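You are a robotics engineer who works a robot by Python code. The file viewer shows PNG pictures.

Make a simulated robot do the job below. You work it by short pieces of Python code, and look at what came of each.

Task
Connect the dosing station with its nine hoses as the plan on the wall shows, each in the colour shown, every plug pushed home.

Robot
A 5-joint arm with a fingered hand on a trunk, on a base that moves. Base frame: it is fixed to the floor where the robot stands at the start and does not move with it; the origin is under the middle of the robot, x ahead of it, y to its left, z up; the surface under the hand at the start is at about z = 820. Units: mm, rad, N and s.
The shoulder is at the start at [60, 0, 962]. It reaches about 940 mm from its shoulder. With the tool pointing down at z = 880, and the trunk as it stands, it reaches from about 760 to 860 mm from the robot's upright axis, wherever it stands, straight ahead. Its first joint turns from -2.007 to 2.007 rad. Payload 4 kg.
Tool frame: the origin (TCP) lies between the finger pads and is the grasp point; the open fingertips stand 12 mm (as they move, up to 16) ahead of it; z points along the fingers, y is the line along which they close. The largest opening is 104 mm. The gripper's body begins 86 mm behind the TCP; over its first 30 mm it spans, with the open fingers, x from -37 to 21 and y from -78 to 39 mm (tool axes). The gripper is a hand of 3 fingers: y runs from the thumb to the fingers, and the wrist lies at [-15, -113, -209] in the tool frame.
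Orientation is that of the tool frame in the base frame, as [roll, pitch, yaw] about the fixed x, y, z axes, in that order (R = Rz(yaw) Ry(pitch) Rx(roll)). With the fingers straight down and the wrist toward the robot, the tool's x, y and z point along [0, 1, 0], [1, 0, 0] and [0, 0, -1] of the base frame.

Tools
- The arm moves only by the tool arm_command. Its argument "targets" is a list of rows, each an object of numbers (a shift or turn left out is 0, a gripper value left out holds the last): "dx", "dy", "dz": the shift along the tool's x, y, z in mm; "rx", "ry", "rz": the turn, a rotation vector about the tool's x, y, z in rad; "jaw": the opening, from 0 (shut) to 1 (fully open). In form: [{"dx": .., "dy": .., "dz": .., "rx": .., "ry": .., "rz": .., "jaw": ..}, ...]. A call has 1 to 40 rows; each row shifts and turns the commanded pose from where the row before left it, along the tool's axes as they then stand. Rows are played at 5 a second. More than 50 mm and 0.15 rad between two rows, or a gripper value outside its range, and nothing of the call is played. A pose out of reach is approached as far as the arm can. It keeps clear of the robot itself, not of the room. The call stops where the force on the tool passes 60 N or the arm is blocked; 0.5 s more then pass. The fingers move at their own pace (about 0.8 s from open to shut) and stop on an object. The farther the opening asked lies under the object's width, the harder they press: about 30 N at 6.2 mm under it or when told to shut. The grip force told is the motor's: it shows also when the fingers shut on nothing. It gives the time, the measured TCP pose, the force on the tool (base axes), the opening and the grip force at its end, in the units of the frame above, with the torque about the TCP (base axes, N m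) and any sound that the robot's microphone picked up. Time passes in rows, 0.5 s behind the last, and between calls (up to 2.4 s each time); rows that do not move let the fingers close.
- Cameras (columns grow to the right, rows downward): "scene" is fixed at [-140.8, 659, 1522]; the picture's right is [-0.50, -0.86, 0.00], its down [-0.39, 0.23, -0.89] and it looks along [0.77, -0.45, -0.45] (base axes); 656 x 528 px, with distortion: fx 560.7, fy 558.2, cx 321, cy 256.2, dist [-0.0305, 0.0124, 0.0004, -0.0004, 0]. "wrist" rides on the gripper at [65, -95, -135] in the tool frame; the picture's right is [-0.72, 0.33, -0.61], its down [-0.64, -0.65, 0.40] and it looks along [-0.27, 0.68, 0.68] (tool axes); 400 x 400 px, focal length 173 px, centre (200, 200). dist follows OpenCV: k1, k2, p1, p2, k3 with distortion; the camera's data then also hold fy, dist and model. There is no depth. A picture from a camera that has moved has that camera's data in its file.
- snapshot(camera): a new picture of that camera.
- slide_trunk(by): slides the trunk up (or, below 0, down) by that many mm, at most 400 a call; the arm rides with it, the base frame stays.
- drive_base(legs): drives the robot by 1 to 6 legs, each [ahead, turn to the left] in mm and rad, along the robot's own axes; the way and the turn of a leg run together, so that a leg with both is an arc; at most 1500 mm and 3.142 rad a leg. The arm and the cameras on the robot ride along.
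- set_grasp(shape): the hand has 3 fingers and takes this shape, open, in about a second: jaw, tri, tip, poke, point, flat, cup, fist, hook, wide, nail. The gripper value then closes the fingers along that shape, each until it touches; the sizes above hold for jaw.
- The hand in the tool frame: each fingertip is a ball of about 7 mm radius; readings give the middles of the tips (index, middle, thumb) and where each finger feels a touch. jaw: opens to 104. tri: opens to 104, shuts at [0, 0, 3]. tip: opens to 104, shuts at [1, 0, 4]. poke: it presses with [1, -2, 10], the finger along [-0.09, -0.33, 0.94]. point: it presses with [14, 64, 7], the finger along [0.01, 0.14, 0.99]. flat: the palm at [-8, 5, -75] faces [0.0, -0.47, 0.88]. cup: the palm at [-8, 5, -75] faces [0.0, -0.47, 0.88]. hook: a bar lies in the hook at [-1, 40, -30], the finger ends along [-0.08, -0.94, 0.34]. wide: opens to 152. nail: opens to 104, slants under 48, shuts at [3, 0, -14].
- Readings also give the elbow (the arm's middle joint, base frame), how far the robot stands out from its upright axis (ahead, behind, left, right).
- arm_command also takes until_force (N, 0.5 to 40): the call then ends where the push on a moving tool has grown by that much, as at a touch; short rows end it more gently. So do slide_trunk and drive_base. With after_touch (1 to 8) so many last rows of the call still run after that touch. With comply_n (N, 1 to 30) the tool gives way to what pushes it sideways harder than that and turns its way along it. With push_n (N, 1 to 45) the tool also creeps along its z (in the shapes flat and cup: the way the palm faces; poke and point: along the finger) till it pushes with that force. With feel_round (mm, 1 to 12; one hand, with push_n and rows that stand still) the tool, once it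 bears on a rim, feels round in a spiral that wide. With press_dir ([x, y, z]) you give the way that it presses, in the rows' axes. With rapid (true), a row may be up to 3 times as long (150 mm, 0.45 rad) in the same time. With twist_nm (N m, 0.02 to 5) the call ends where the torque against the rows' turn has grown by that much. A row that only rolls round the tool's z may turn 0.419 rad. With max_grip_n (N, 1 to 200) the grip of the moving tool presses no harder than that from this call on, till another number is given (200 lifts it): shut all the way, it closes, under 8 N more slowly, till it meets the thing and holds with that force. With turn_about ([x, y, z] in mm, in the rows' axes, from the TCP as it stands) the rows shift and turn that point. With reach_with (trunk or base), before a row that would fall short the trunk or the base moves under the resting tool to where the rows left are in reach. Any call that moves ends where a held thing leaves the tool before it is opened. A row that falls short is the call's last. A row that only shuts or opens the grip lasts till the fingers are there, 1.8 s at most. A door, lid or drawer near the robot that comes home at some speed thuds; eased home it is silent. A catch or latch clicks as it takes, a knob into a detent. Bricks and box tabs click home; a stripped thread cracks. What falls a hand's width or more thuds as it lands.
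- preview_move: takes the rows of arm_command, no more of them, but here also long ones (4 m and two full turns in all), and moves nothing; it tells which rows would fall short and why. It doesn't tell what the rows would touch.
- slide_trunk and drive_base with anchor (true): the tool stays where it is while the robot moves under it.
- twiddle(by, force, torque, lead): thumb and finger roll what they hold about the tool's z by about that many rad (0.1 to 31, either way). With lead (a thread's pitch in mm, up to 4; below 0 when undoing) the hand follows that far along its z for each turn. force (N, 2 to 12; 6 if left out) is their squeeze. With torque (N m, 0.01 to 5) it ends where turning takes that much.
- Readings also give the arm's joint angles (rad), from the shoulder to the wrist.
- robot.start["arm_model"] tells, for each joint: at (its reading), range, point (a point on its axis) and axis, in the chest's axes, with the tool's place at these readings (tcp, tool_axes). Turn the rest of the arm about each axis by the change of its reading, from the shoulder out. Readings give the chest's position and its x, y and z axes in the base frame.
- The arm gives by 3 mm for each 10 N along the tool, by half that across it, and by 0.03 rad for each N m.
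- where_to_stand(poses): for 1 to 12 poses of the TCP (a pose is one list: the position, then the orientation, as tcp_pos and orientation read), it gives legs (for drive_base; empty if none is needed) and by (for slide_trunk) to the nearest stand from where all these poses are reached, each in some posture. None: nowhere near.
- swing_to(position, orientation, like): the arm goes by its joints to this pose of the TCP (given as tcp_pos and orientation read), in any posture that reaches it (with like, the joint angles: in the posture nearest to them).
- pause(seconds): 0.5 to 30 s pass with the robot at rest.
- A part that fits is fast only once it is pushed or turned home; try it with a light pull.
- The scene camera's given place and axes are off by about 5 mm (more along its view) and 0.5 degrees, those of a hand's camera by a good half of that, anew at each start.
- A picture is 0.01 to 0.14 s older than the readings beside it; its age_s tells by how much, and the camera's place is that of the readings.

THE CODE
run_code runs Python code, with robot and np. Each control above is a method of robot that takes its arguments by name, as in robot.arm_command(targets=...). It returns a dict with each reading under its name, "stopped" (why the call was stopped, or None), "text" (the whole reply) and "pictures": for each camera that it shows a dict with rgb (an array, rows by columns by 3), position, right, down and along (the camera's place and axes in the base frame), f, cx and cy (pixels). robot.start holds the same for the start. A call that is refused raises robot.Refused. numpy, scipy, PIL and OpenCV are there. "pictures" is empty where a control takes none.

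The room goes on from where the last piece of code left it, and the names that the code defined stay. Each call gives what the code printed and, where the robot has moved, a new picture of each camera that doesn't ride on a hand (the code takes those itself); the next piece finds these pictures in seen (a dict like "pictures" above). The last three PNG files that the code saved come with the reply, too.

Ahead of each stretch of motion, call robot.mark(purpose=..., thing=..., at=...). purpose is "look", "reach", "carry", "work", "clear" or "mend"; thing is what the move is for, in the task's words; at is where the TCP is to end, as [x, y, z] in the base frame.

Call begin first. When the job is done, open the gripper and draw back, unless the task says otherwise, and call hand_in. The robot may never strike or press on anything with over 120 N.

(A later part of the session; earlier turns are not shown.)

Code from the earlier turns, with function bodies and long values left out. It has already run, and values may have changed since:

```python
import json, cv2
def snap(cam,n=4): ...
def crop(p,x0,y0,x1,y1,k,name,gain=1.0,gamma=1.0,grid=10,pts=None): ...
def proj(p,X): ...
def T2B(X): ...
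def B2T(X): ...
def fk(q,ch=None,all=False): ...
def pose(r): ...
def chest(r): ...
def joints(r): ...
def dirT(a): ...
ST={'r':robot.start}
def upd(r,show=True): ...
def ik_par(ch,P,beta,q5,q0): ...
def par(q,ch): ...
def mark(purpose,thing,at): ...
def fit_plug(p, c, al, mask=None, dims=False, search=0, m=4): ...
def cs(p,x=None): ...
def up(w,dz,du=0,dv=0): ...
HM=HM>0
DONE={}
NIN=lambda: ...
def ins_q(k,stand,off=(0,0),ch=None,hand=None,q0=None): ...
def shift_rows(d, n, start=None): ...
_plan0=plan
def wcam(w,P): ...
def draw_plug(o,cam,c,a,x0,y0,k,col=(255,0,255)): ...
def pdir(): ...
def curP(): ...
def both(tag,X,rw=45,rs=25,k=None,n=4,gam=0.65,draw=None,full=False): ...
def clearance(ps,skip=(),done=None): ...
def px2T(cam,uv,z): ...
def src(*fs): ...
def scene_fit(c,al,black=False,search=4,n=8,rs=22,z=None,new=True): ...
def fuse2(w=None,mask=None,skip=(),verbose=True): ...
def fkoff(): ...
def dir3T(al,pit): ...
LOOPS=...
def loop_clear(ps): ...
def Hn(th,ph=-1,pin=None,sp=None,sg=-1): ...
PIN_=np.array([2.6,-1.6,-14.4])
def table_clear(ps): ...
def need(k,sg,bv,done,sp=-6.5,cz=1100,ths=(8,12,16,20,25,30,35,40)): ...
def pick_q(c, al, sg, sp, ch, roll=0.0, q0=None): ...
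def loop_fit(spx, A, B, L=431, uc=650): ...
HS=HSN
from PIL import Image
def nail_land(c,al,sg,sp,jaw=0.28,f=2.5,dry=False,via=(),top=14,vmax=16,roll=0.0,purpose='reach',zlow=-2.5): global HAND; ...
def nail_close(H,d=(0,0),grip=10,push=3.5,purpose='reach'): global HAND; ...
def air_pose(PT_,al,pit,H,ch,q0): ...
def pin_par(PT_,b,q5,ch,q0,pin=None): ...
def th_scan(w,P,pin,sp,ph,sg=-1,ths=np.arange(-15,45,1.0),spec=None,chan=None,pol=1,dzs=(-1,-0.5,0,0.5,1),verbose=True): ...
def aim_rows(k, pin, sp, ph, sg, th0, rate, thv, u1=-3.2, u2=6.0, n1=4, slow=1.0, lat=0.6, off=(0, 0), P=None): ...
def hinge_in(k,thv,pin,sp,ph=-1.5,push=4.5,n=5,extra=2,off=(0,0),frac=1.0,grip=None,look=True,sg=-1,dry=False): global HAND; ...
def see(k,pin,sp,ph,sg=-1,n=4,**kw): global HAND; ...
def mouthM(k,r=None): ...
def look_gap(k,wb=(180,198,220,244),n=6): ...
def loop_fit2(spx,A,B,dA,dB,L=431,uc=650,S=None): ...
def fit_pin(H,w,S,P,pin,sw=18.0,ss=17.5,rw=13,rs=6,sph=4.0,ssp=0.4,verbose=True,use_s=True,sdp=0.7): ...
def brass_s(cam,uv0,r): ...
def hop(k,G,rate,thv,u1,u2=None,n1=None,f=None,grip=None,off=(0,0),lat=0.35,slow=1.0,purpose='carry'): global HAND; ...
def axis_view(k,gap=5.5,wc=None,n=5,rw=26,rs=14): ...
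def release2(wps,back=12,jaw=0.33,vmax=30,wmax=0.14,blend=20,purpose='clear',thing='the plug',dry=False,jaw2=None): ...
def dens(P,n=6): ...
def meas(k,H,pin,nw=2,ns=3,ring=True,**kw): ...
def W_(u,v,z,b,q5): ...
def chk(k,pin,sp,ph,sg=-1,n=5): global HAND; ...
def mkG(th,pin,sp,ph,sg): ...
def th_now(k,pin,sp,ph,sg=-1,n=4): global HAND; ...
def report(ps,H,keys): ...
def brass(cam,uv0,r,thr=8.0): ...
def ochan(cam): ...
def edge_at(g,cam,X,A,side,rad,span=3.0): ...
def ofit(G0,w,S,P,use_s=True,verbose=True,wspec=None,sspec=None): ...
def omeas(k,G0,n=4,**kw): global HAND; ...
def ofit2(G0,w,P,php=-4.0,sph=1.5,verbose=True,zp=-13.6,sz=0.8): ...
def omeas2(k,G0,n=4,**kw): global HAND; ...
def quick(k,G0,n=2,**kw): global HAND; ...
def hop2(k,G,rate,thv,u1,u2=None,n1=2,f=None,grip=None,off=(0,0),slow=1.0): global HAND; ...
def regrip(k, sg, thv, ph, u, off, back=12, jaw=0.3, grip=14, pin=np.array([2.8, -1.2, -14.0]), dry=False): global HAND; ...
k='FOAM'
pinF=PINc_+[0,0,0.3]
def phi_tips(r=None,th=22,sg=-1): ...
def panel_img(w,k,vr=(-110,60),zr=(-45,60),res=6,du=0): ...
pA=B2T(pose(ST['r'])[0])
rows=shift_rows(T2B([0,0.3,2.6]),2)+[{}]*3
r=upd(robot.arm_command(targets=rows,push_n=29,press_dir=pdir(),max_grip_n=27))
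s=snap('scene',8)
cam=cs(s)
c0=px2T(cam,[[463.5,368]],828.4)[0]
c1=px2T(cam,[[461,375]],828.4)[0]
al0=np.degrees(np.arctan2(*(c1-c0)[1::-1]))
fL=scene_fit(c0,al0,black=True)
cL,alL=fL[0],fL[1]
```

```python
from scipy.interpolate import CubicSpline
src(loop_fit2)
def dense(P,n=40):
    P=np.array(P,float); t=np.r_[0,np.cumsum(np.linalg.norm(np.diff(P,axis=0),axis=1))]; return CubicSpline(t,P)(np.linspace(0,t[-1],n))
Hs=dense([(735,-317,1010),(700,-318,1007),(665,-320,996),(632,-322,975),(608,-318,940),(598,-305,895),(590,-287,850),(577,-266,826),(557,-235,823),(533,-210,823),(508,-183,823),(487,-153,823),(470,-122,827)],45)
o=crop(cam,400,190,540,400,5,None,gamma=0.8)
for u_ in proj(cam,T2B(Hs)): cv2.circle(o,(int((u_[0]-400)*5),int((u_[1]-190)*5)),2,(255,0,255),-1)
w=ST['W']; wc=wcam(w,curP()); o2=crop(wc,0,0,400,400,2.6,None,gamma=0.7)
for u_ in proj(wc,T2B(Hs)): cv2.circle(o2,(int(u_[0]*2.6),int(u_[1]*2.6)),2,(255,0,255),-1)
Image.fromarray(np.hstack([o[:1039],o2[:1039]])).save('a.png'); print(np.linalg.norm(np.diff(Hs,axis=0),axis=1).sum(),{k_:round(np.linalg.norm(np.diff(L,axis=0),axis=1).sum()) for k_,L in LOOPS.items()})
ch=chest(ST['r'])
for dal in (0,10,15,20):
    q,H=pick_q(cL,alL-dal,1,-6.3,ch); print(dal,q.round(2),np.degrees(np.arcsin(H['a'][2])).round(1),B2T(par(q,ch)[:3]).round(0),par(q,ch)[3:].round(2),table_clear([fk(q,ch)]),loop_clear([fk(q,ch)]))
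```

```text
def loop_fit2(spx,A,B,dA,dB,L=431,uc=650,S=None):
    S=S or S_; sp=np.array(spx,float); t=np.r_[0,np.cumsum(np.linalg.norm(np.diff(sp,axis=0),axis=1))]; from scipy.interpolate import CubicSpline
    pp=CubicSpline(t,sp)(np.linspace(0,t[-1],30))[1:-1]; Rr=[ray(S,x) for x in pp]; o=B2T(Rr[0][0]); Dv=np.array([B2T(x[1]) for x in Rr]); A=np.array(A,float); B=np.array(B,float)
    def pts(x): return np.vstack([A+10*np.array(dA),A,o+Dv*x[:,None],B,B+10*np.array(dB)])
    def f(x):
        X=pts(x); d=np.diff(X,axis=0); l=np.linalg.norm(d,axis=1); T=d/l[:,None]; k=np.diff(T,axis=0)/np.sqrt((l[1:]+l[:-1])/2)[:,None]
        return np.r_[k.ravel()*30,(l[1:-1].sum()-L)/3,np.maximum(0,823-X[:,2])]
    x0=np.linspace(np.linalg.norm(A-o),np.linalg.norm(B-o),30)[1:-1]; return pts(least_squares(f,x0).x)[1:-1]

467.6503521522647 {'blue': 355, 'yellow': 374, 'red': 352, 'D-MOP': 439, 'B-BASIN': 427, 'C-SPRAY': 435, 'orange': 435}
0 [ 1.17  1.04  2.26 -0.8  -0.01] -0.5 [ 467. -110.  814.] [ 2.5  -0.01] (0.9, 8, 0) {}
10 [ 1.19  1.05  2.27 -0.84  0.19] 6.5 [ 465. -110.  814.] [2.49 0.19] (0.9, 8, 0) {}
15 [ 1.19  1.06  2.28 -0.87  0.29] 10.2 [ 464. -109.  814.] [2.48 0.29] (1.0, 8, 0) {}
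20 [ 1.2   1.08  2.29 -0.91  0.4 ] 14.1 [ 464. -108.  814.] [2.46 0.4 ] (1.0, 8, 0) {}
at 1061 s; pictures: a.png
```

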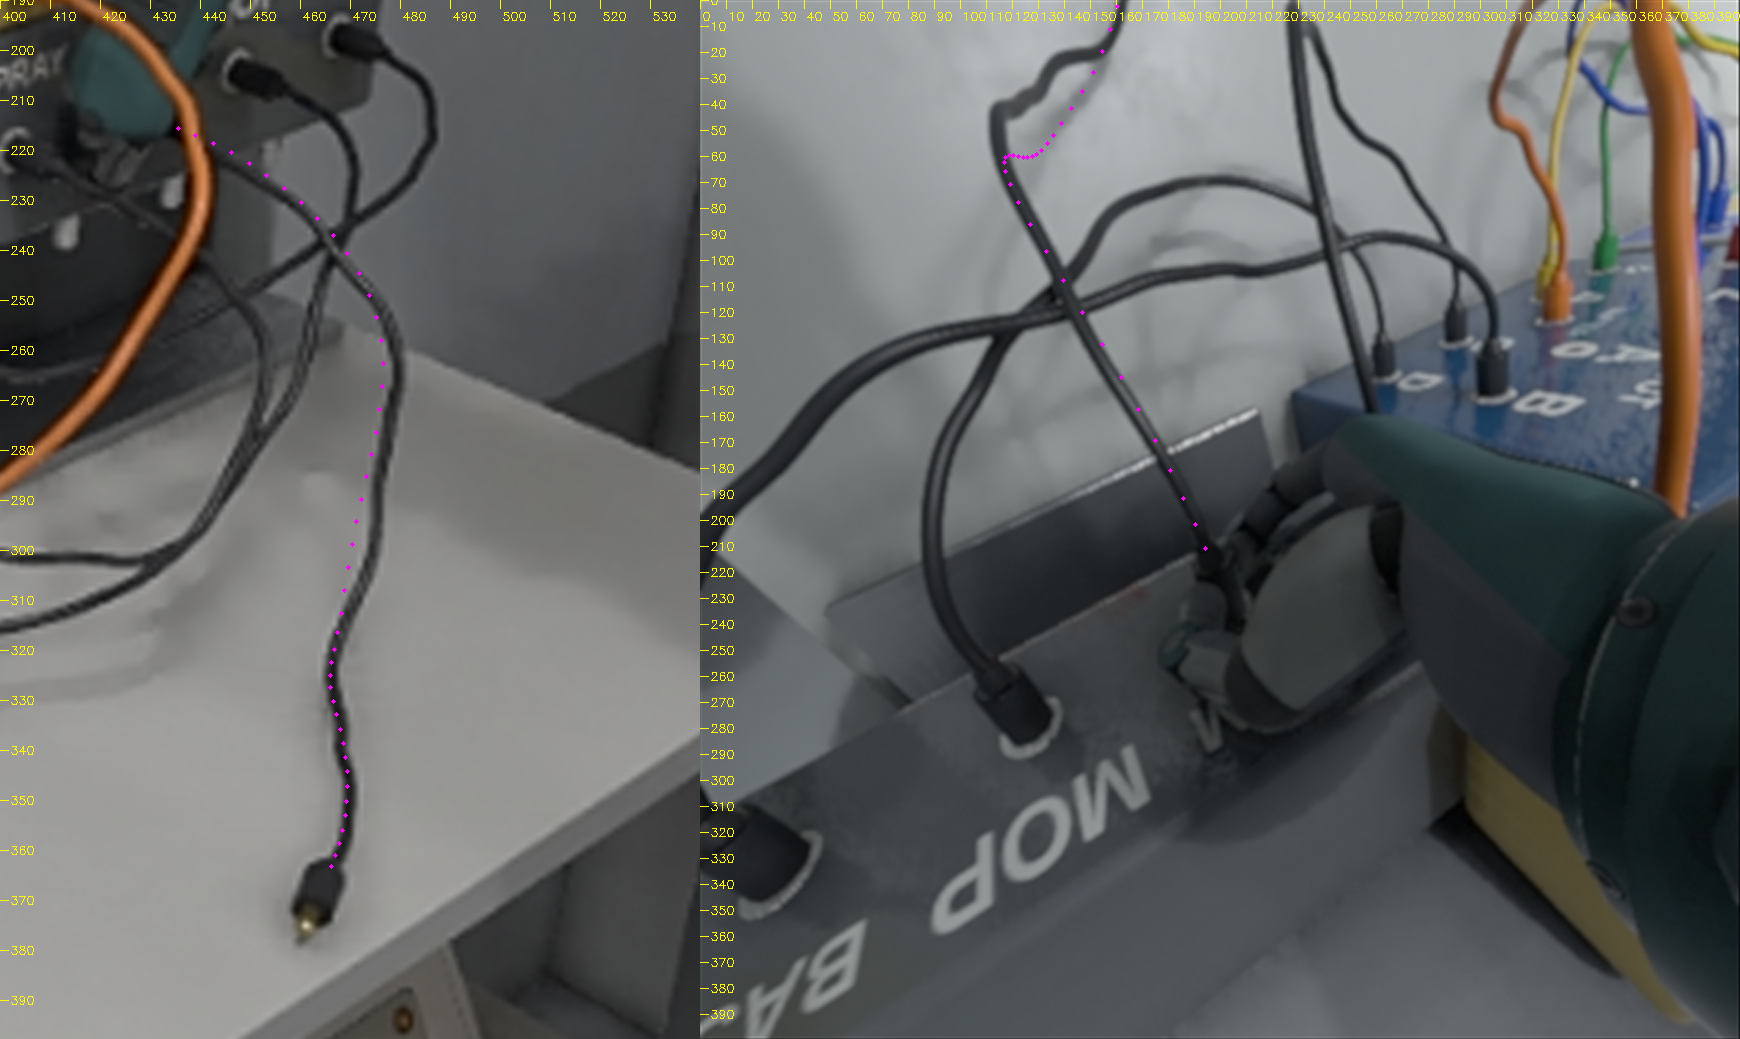

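```python
LOOPS['A-FOAM']=dense([(735,-317,1010),(700,-318,1007),(665,-320,995),(630,-321,973),(603,-313,938),(586,-297,895),(578,-275,850),(566,-250,826),(533,-210,823),(508,-183,823),(487,-153,823),(470,-122,827)],45)
q0=joints(ST['r']); s0=par(q0,ch); sb=up(s0,0,-12,0); print(B2T(s0[:3]),s0[3:])
qp,Hp=pick_q(cL,alL-17,1,-6.3,ch); gp=par(qp,ch)
best=[]
for dv1,dz1 in ((6,10),(9,12),(4,14),(10,8)):
  for dv2,dz2,dq in ((10,25,0),(15,30,0.15),(20,25,0.0),(10,35,0.3),(25,30,0.2),(5,30,0.3)):
    wps=[up(s0,dz1,-27,dv1),up(s0,dz2,-95,dv2)+[0,0,0,0,dq],W_(575,-290,1030,2.65,-1.15),W_(490,-180,940,2.5,-0.2),up(gp,45)]
    qb=ik_par(ch,sb[:3],sb[3],sb[4],q0)[0]
    try: qs,ps=_plan0(wps,vmax=34,wmax=0.125,blend=20,ease=2.5,q0=qb)
    except AssertionError as e: print('x'); continue
    c=clearance(ps[1:],skip=('FOAM',)); l=loop_clear(ps[2:]); m=min([v[0] for kk,v in c.items() if kk!='disp']+[v[0] for kk,v in l.items() if kk!='A-FOAM'])
    best.append((m,(dv1,dz1,dv2,dz2,dq),len(ps),c,l))
for b in sorted(best,key=lambda b:-b[0])[:6]: print(b)
```

```text
[ 763.62 -322.6  1000.35] [ 2.78 -1.97]
(4.0, (4, 14, 10, 25, 0), 24, {'plug SPRAY': (18.3, 4), 'plug MAINS': (16.0, 12)}, {'C-SPRAY': (19.9, 4, 0), 'orange': (4.0, 14, 0), 'A-FOAM': (17.0, 0, 0)})
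(3.3, (6, 10, 10, 25, 0), 24, {'plug SPRAY': (17.3, 4), 'plug MAINS': (16.1, 12)}, {'C-SPRAY': (18.6, 4, 0), 'orange': (3.3, 14, 0), 'A-FOAM': (17.2, 0, 0)})
(2.3, (9, 12, 10, 25, 0), 24, {'plug SPRAY': (14.8, 4), 'plug MAINS': (13.4, 12)}, {'C-SPRAY': (18.0, 4, 0), 'orange': (2.3, 14, 0), 'A-FOAM': (17.9, 0, 0)})
(1.8, (10, 8, 10, 25, 0), 24, {'plug SPRAY': (14.6, 5), 'plug MAINS': (14.3, 12)}, {'C-SPRAY': (16.9, 4, 0), 'orange': (1.8, 14, 0), 'A-FOAM': (17.7, 0, 0)})
(0.9, (4, 14, 5, 30, 0.3), 22, {'plug SPRAY': (17.2, 4), 'plug MAINS': (14.7, 12)}, {'C-SPRAY': (20.9, 4, 0), 'orange': (0.9, 14, 0), 'A-FOAM': (16.4, 0, 0)})
(-0.0, (6, 10, 5, 30, 0.3), 22, {'plug SPRAY': (15.8, 4), 'plug MAINS': (14.5, 12)}, {'C-SPRAY': (19.5, 4, 0), 'orange': (-0.0, 14, 0), 'A-FOAM': (16.2, 0, 0)})
at 1061 s; pictures: none, as the robot has not moved
```

```python
best=[]
for dv1,dz1 in ((2,6),(2,12),(0,8),(4,8)):
  for dv2,dz2,dq in ((0,25,0),(3,20,0),(3,30,0.1),(-3,35,0.15),(0,25,0.2),(5,15,0)):
    wps=[up(s0,dz1,-32,dv1),up(s0,dz2,-110,dv2)+[0,0,0,0,dq],W_(565,-300,1025,2.65,-1.25),W_(490,-180,940,2.5,-0.2),up(gp,45)]
    try: qs,ps=_plan0(wps,vmax=34,wmax=0.125,blend=25,ease=2.5,q0=qb)
    except AssertionError as e: print('x'); continue
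    c=clearance(ps[1:],skip=('FOAM',)); l=loop_clear(ps[2:]); m=min([v[0] for kk,v in c.items() if kk!='disp']+[v[0] for kk,v in l.items()])
    best.append((m,(dv1,dz1,dv2,dz2,dq),len(ps),c,l))
for b in sorted(best,key=lambda b:-b[0])[:6]: print(b)
print(HS[:16].round(0))
```

```text
(10.3, (2, 12, 0, 25, 0), 24, {'plug SPRAY': (21.5, 5), 'plug MAINS': (20.1, 12)}, {'C-SPRAY': (23.8, 4, 0), 'orange': (10.3, 14, 0), 'A-FOAM': (11.9, 0, 0)})
(10.1, (2, 6, 0, 25, 0), 24, {'plug SPRAY': (18.8, 5), 'plug MAINS': (22.2, 12)}, {'C-SPRAY': (22.8, 4, 0), 'orange': (10.4, 14, 0), 'A-FOAM': (10.1, 0, 0)})
(10.1, (0, 8, 0, 25, 0), 24, {'plug SPRAY': (20.9, 5), 'plug MAINS': (22.7, 12)}, {'C-SPRAY': (23.9, 4, 0), 'orange': (11.3, 14, 0), 'A-FOAM': (10.1, 0, 0)})
(9.5, (4, 8, 0, 25, 0), 24, {'plug SPRAY': (18.4, 5), 'plug MAINS': (20.4, 12)}, {'C-SPRAY': (22.3, 4, 0), 'orange': (9.5, 14, 0), 'A-FOAM': (11.2, 0, 0)})
(9.4, (0, 8, 3, 20, 0), 24, {'plug SPRAY': (20.3, 5), 'plug MAINS': (22.6, 12)}, {'C-SPRAY': (21.5, 4, 0), 'orange': (10.0, 14, 0), 'A-FOAM': (9.4, 0, 0)})
(9.4, (0, 8, -3, 35, 0.15), 23, {'plug SPRAY': (21.9, 5), 'plug MAINS': (21.8, 12)}, {'C-SPRAY': (25.9, 4, 0), 'orange': (9.4, 14, 0), 'A-FOAM': (13.5, 0, 0)})
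[[   3.   12.  -14.    7.]
 [ -10.    2.  -34.    9.]
 [   5.   27.  -26.    9.]
 [ -12.   24.  -38.   10.]
 [   8.   42.  -42.   10.]
 [ -13.   30.  -55.   10.]
 [  12.   30.  -72.   12.]
 [ -15.   30.  -72.   13.]
 [   3.  -14.  -15.    8.]
 [   3.  -38.  -20.   10.]
 [   4.  -36.  -45.   12.]
 [   4.  -25.  -65.   19.]
 [  -8.  -10. -100.   23.]
 [  -8.  -30. -112.   24.]
 [  -8.   15.  -88.   21.]
 [ -15. -113. -209.   42.]]
at 1061 s; pictures: none, as the robot has not moved
```

```python
wps=[up(s0,10,-25,2),up(s0,25,-103,0),W_(570,-300,1025,2.65,-1.25),W_(492,-180,940,2.5,-0.2),up(gp,42,5,0)]
HAND=mkG(32,pinF,-4,-3,-1)
r=release2(wps,back=12,jaw=0.24,vmax=34,wmax=0.125,blend=25,purpose='reach',thing='second plug of the black hose for A',jaw2=0.28)
CUR=dict(name='black hose for A, second plug',k='A',sg=1)
both('hover',T2B(cL),n=8,full=True); p,R=fuse2(mask=HM,skip=tuple(DONE))
```

```text
{'plug FOAM': (9.9, 0)} {'orange': (17.4, 7, 0), 'A-FOAM': (22.2, 0, 0)} 27 0.12 [ 468.88 -108.56  855.77]
t 1066.4 stop None tcpT [ 469.78 -110.17  854.3 ] F_T [ 0.11 -0.62 -0.6 ] Tq [-0.02  0.02  0.  ] w 29.0 gf 0.0 tips [[1.1, 22.8, -13.9], [-9.7, -4.0, -46.0], [1.7, -22.3, -14.8]] q [ 1.2   0.93  2.36 -0.83  0.33] base [ 100.64 -342.83] 90.7 cz 1239.4 {"joints allow a turn about the tool's z of": [0.0, 0.0]}
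  err [ 0.9  -1.6  -1.47]
fuse ['A'] shift [ 0.05 -0.56  0.12] res/sg [0.4 0.2] vs reading [-0.3  -0.16  0.64] []
at 1066 s; pictures: scene, b.png, a.png
```

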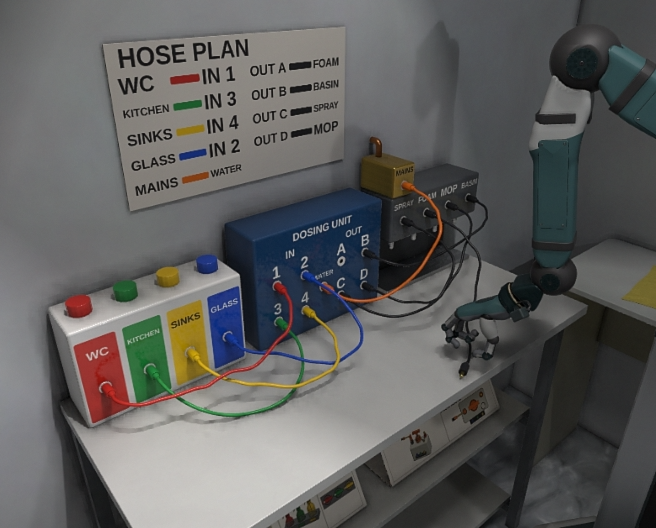

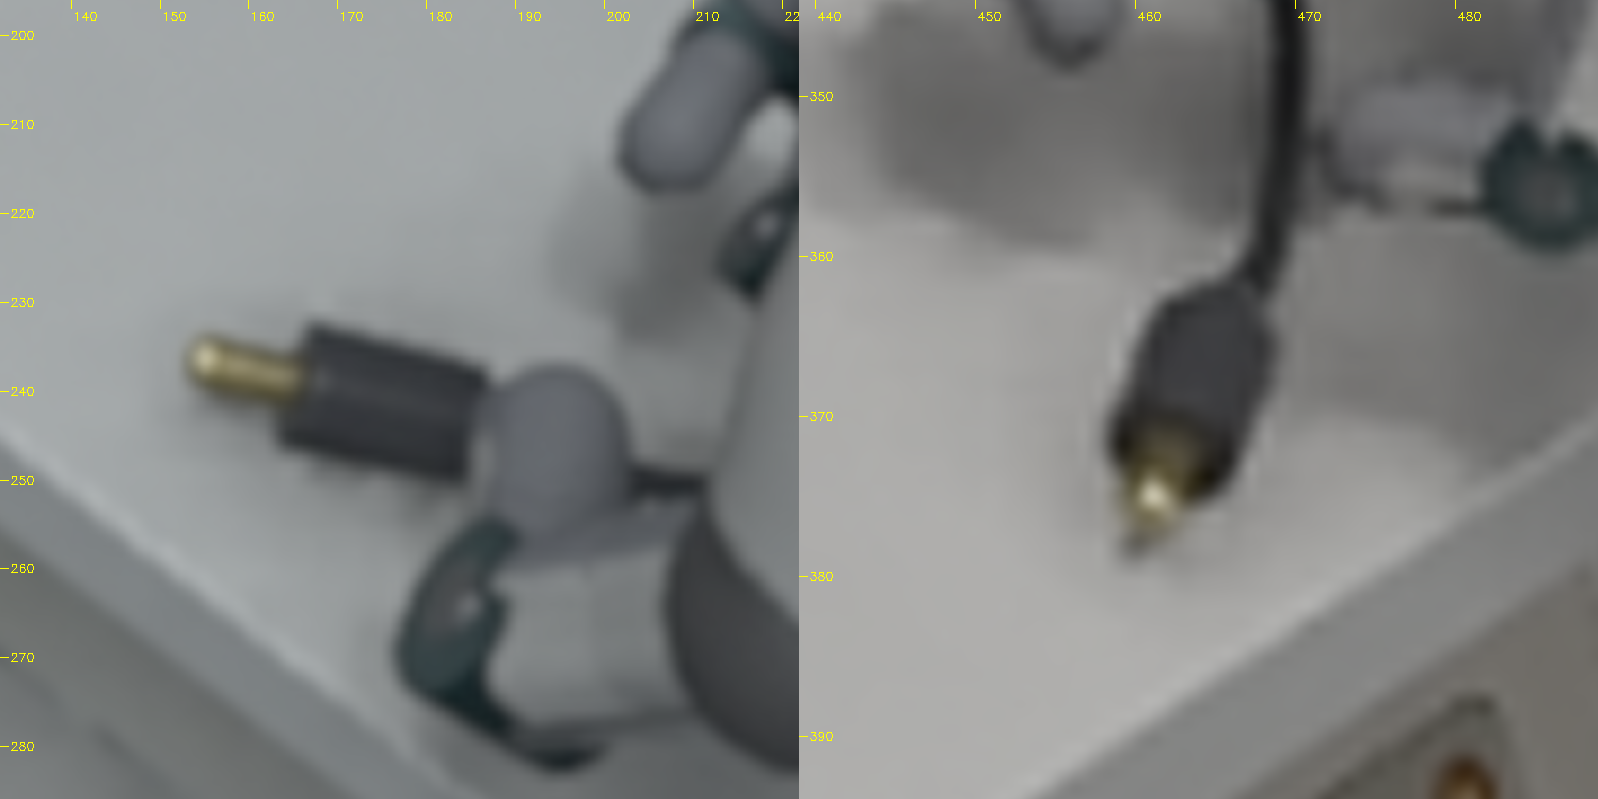

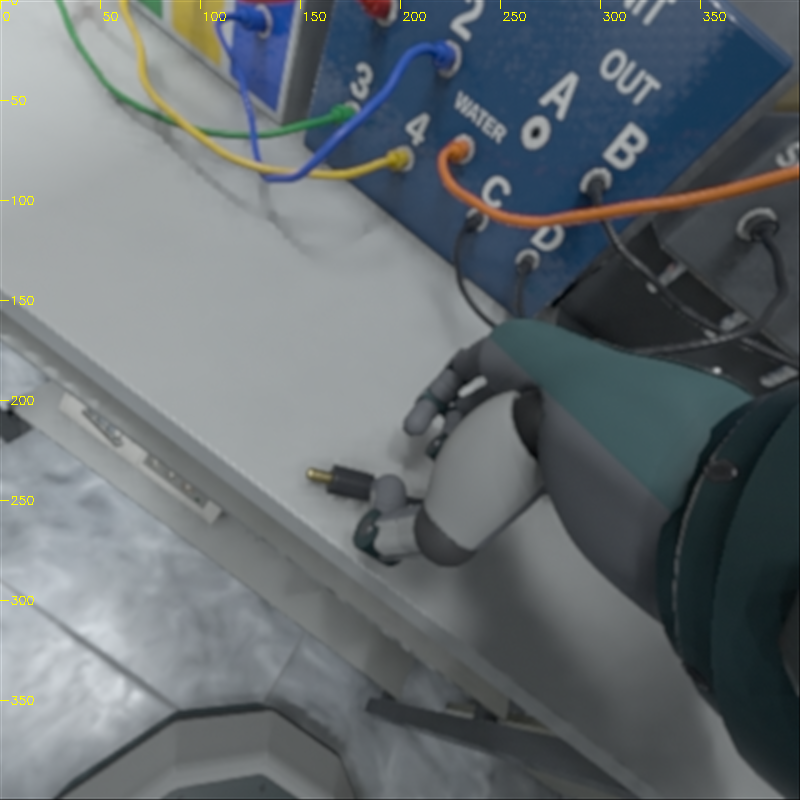

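```python
wc=wcam(ST['W'],curP()); m=np.ones((400,400),bool); m[225:,185:]=False
fw=fit_plug(wc,cL,alL,mask=m,search=3); print('wrist',fw[0],fw[1],fw[3])
fs=scene_fit(cL,alL,black=True,search=0,new=False)
cc=proj(wc,T2B(fw[0]))[0].round(); o=crop(wc,cc[0]-30,cc[1]-25,cc[0]+30,cc[1]+25,14,None,gamma=0.7); draw_plug(o,wc,T2B(fw[0]),dirT(fw[1]),cc[0]-30,cc[1]-25,14); Image.fromarray(o).save('a.png')
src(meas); print(fkoff())
```

```text
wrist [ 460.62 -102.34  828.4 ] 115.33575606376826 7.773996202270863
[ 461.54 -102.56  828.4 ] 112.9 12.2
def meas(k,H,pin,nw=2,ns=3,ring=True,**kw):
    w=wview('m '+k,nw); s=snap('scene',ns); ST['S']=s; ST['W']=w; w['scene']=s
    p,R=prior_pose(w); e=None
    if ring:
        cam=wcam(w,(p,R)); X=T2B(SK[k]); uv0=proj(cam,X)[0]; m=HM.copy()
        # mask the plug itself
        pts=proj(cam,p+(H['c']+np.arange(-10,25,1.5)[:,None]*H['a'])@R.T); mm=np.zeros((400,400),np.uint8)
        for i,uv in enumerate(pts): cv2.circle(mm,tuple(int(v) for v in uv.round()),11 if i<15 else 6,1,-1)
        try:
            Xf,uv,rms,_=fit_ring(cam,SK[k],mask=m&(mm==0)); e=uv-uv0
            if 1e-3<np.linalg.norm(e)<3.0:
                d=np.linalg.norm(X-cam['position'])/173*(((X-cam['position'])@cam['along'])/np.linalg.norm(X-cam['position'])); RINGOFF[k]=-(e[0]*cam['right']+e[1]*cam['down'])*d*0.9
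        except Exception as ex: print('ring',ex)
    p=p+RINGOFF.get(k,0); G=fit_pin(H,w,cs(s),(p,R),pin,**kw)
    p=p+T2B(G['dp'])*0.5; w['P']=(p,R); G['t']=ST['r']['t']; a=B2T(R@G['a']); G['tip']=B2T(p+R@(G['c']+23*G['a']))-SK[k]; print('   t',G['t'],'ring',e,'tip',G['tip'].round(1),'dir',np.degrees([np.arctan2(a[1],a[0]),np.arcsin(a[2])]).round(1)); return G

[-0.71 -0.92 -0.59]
at 1066 s; pictures: b.png, a.png
```

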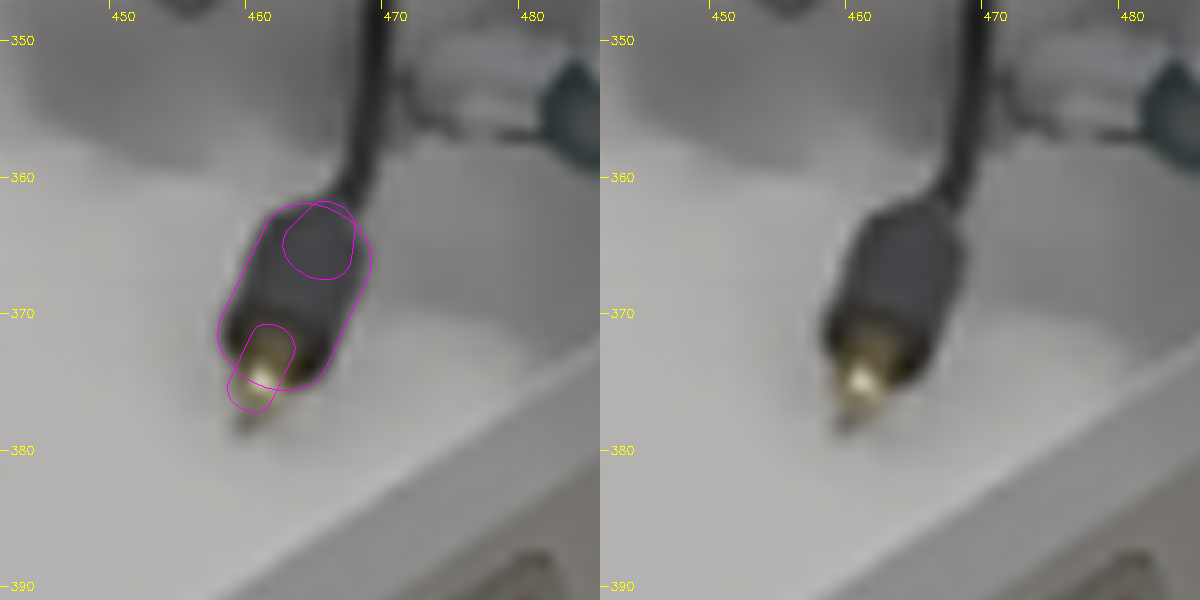

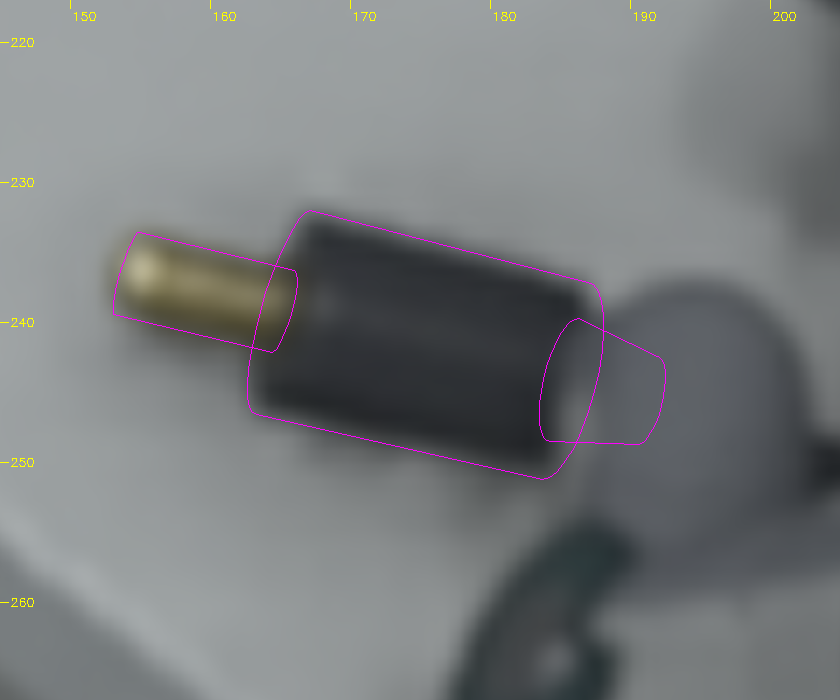

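```python
ch=chest(ST['r'])
for th_ in (-10,-5,0,5,10,15,20,25):
    H_=Hn(th_,ph=0,sp=-6,sg=1)
    try:
        qa=ins_q('A',-6,hand=H_); qb=ins_q('A',-14.5,hand=H_); print(th_,qa.round(2),clearance([fk(qa,ch)]),clearance([fk(qb,ch)]).get('unit'),loop_clear([fk(qa,ch),fk(ins_q('A',25,hand=H_),ch)]))
    except AssertionError as e: print(th_,'x',e)
cL=np.array([460.8,-102.4,828.4]); alL=115.0; al2=alL-16; spL=-5.8
c2=cL+B2T(dir3T(alL,0)-dir3T(al2,0))*spL; print(c2)
H=nail_land(c2,al2,1,spL,jaw=0.28,dry=True)
```

```text
-10 x (array([1.26, 1.53, 0.21, 1.54, 1.79]), np.float64(1.1183377632178462))
-5 [1.26 1.27 0.74 1.21 1.85] {'dos': (-0.4, 6), 'plug B': (1.1, 4)} None {'B-BASIN': (9.6, 4, 1)}
0 [1.25 1.19 0.91 1.05 1.9 ] {'dos': (4.6, 6), 'plug B': (1.0, 4)} None {'B-BASIN': (9.5, 4, 1)}
5 [1.25 1.12 1.04 0.91 1.96] {'dos': (9.7, 6), 'plug B': (1.2, 4)} None {'B-BASIN': (9.3, 4, 0)}
10 [1.25 1.07 1.15 0.77 2.02] {'dos': (14.1, 11), 'plug B': (1.8, 4)} None {'B-BASIN': (8.9, 4, 0)}
15 [1.25 1.04 1.25 0.64 2.08] {'dos': (16.6, 9), 'plug B': (3.3, 4)} None {'B-BASIN': (8.3, 6, 0)}
20 [1.24 1.01 1.33 0.51 2.14] {'dos': (17.1, 9), 'plug B': (2.7, 7)} None {'B-BASIN': (6.0, 6, 0)}
25 [1.24 0.98 1.41 0.38 2.21] {'dos': (17.4, 8), 'plug B': (1.8, 6)} None {'B-BASIN': (3.9, 6, 0)}
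[ 462.34 -101.93  828.4 ]
[ 1.18  1.06  2.28 -0.87  0.3 ] 10 theta 10.6 {} {'A-FOAM': (5.2, 1, 9)} every row is in reach
at 1066 s; pictures: scene
```

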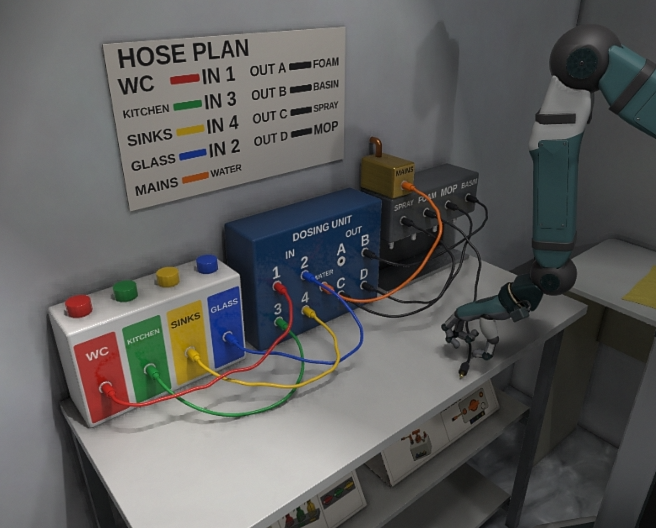

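```python
H=nail_land(c2,al2,1,spL,jaw=0.28)
p,R=curP(); wc=wcam(ST['W'],(p,R)); m=HM.copy()
print('true plug in tool',R.T@(T2B(cL)-p),'pinch pt',R.T@(T2B(cL)+dir3T(alL,0)*spL-p),'PIN_',PIN_)
cc=proj(wc,T2B(cL))[0].round(); o=crop(wc,cc[0]-30,cc[1]-25,cc[0]+30,cc[1]+25,14,None,gamma=0.7); draw_plug(o,wc,T2B(cL),dirT(alL),cc[0]-30,cc[1]-25,14); Image.fromarray(o).save('a.png')
```

```text
[ 1.18  1.06  2.28 -0.87  0.3 ] 10 theta 10.6 {} {'A-FOAM': (5.2, 1, 9)} every row is in reach
t 1069.8 stop stopped in row 10: the force on the tool changed by as much as was asked; the commanded pose now lies on the row's line, as far along as the tool got tcpT [ 464.25 -105.97  812.6 ] F_T [-0.42  0.57  1.7 ] Tq [-0.03  0.01  0.02] w 29.1 gf 0.0 tips [[1.1, 22.8, -13.9], [-9.7, -4.0, -46.0], [1.8, -22.9, -15.2]] q [ 1.18  1.06  2.28 -0.87  0.3 ] base [ 100.64 -342.83] 90.7 cz 1239.4 {'touch': [None, None, [-2.9, -25.4, -7.3]], "joints allow a turn about the tool's z of": [0.0, 0.0], 'stopped in row 10': "the force on the tool changed by as much as was asked; the commanded pose now lies on the row's line, as far along as the tool got"}
fuse ['A', '3', '4', 'D', 'B', 'C', 'WATER'] shift [ 0.19 -0.3   0.17] res/sg [ 0.  -0.4  0.1  0.7  0.2  1.   0.1  0.2 -0.5 -0.7 -0.2  0.4  1.2 -0.4] vs reading [ 0.44 -1.03  0.46] [('3', [0.9, 0.2], 18.6), ('4', [1.0, 0.2], 12.1), ('D', [0.5, -0.2], 7.6), ('B', [-0.2, -0.3], 22.9), ('C', [0.5, 0.1], 6.9), ('WATER', [1.0, -0.8], 17.8)]
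plug in tool [  8.1   -1.55 -14.09] want [  8.3   -1.6  -13.34] tips T [[ 487.46 -104.91  826.9 ]
 [ 463.59 -125.37  856.51]
 [ 442.25 -111.56  828.36]]
true plug in tool [  7.88  -3.15 -14.13] pinch pt [  2.4   -1.54 -15.15] PIN_ [  2.6  -1.6 -14.4]
at 1070 s; pictures: scene, b.png, a.png
```

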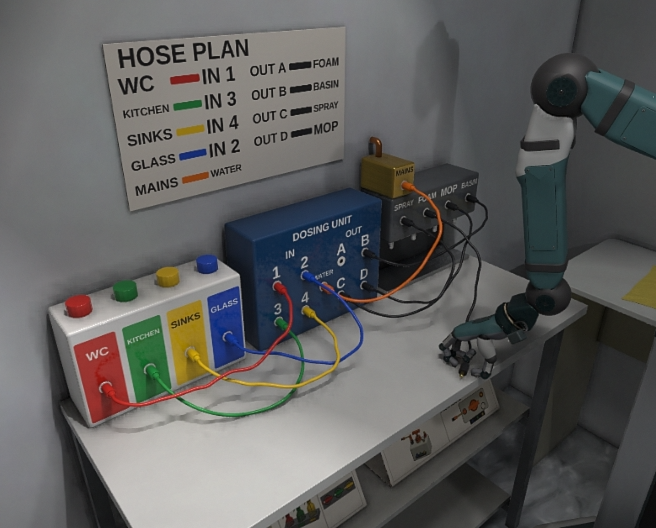

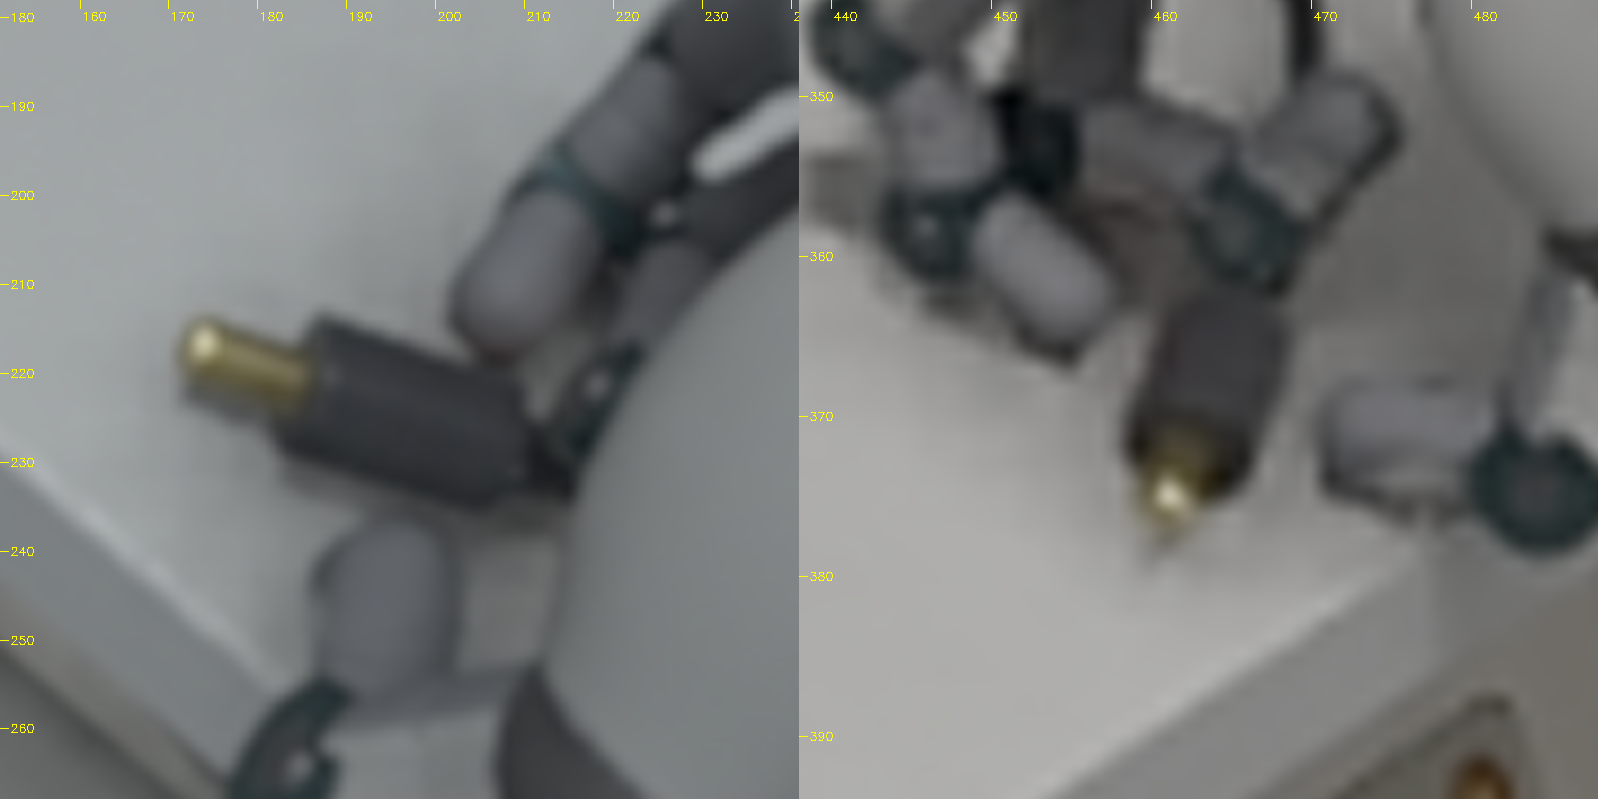

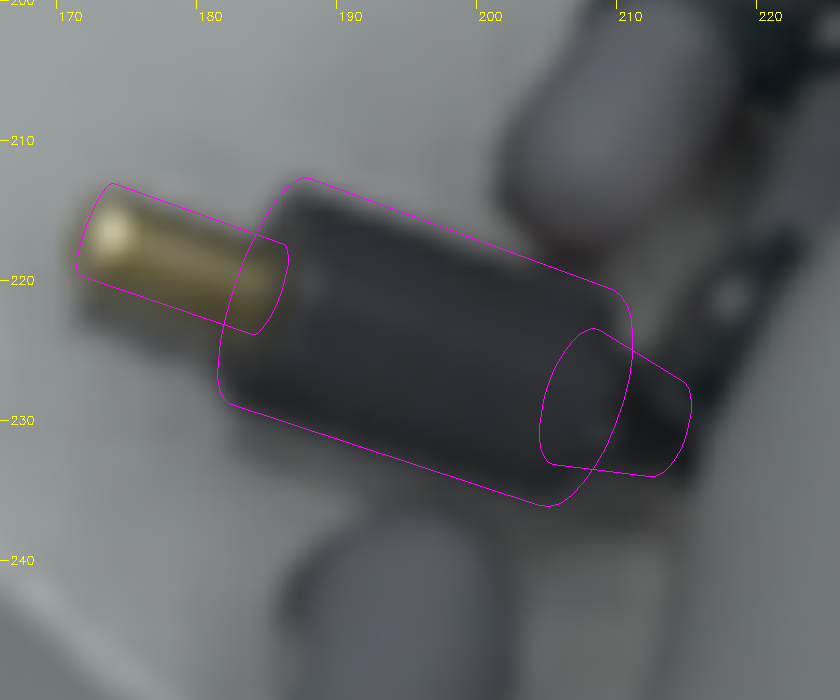

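```python
r=nail_close(H,d=(0,0),grip=10); print(phi_tips(th=10,sg=1))
p,R=curP(); wc=wcam(ST['W'],(p,R)); m=np.ones((400,400),bool); m[:,203:]=False; m[232:,:]=False
fw=fit_plug(wc,cL,alL-12,mask=m,search=0); print('wrist',fw[0],fw[1],fw[3]); cT=R.T@(T2B(fw[0])-p); aT=R.T@dir3T(fw[1],0); print(cT,np.degrees([np.arctan2(aT[2],aT[0]),np.arcsin(aT[1])]))
cc=proj(wc,T2B(fw[0]))[0].round(); o=crop(wc,cc[0]-30,cc[1]-25,cc[0]+30,cc[1]+25,14,None,gamma=0.7); draw_plug(o,wc,T2B(fw[0]),dirT(fw[1]),cc[0]-30,cc[1]-25,14); Image.fromarray(o).save('a.png')
```

```text
t 1072.1 stop None tcpT [ 464.81 -106.97  812.1 ] F_T [-1.73  0.57  3.3 ] Tq [ 0.01 -0.01 -0.01] w 12.5 gf 9.6 tips [[3.6, 12.5, -13.9], [-8.9, -3.8, -58.2], [2.6, -14.2, -15.9]] q [ 1.18  1.07  2.28 -0.87  0.3 ] base [ 100.64 -342.83] 90.7 cz 1239.4 {'mean force': [-0.75, 0.23, 4.05], 'touch': [[2.0, 8.5, -13.7], None, [3.2, -9.9, -15.5]], "joints allow a turn about the tool's z of": [0.0, 0.0]}
normals [[-1.6, -4.0, 0.2], None, [0.6, 4.3, 0.4]]
fuse ['A', '3', '4', 'D', 'B', 'C', 'WATER'] shift [ 0.22 -0.73 -0.11] res/sg [ 0.2 -0.2  0.   0.8  0.4  1.  -0.1  0.6 -0.8 -1.1 -0.1  0.4  1.1 -0.4] vs reading [ 0.18 -0.32 -0.06] [('3', [1.6, 0.6], 18.9), ('4', [1.9, 0.5], 10.2), ('D', [1.3, 0.5], 6.4), ('B', [0.1, 0.1], 23.5), ('C', [1.3, 0.4], 8.6), ('WATER', [1.7, -0.4], 20.2)]
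(-2.856206368700556, array([  3.1 ,  -0.85, -14.9 ]))
wrist [ 462.33 -102.12  828.4 ] 116.36055416337372 11.836127542002732
[  8.43  -1.8  -15.07] [ 10.56 -17.37]
at 1072 s; pictures: scene, b.png, a.png
```

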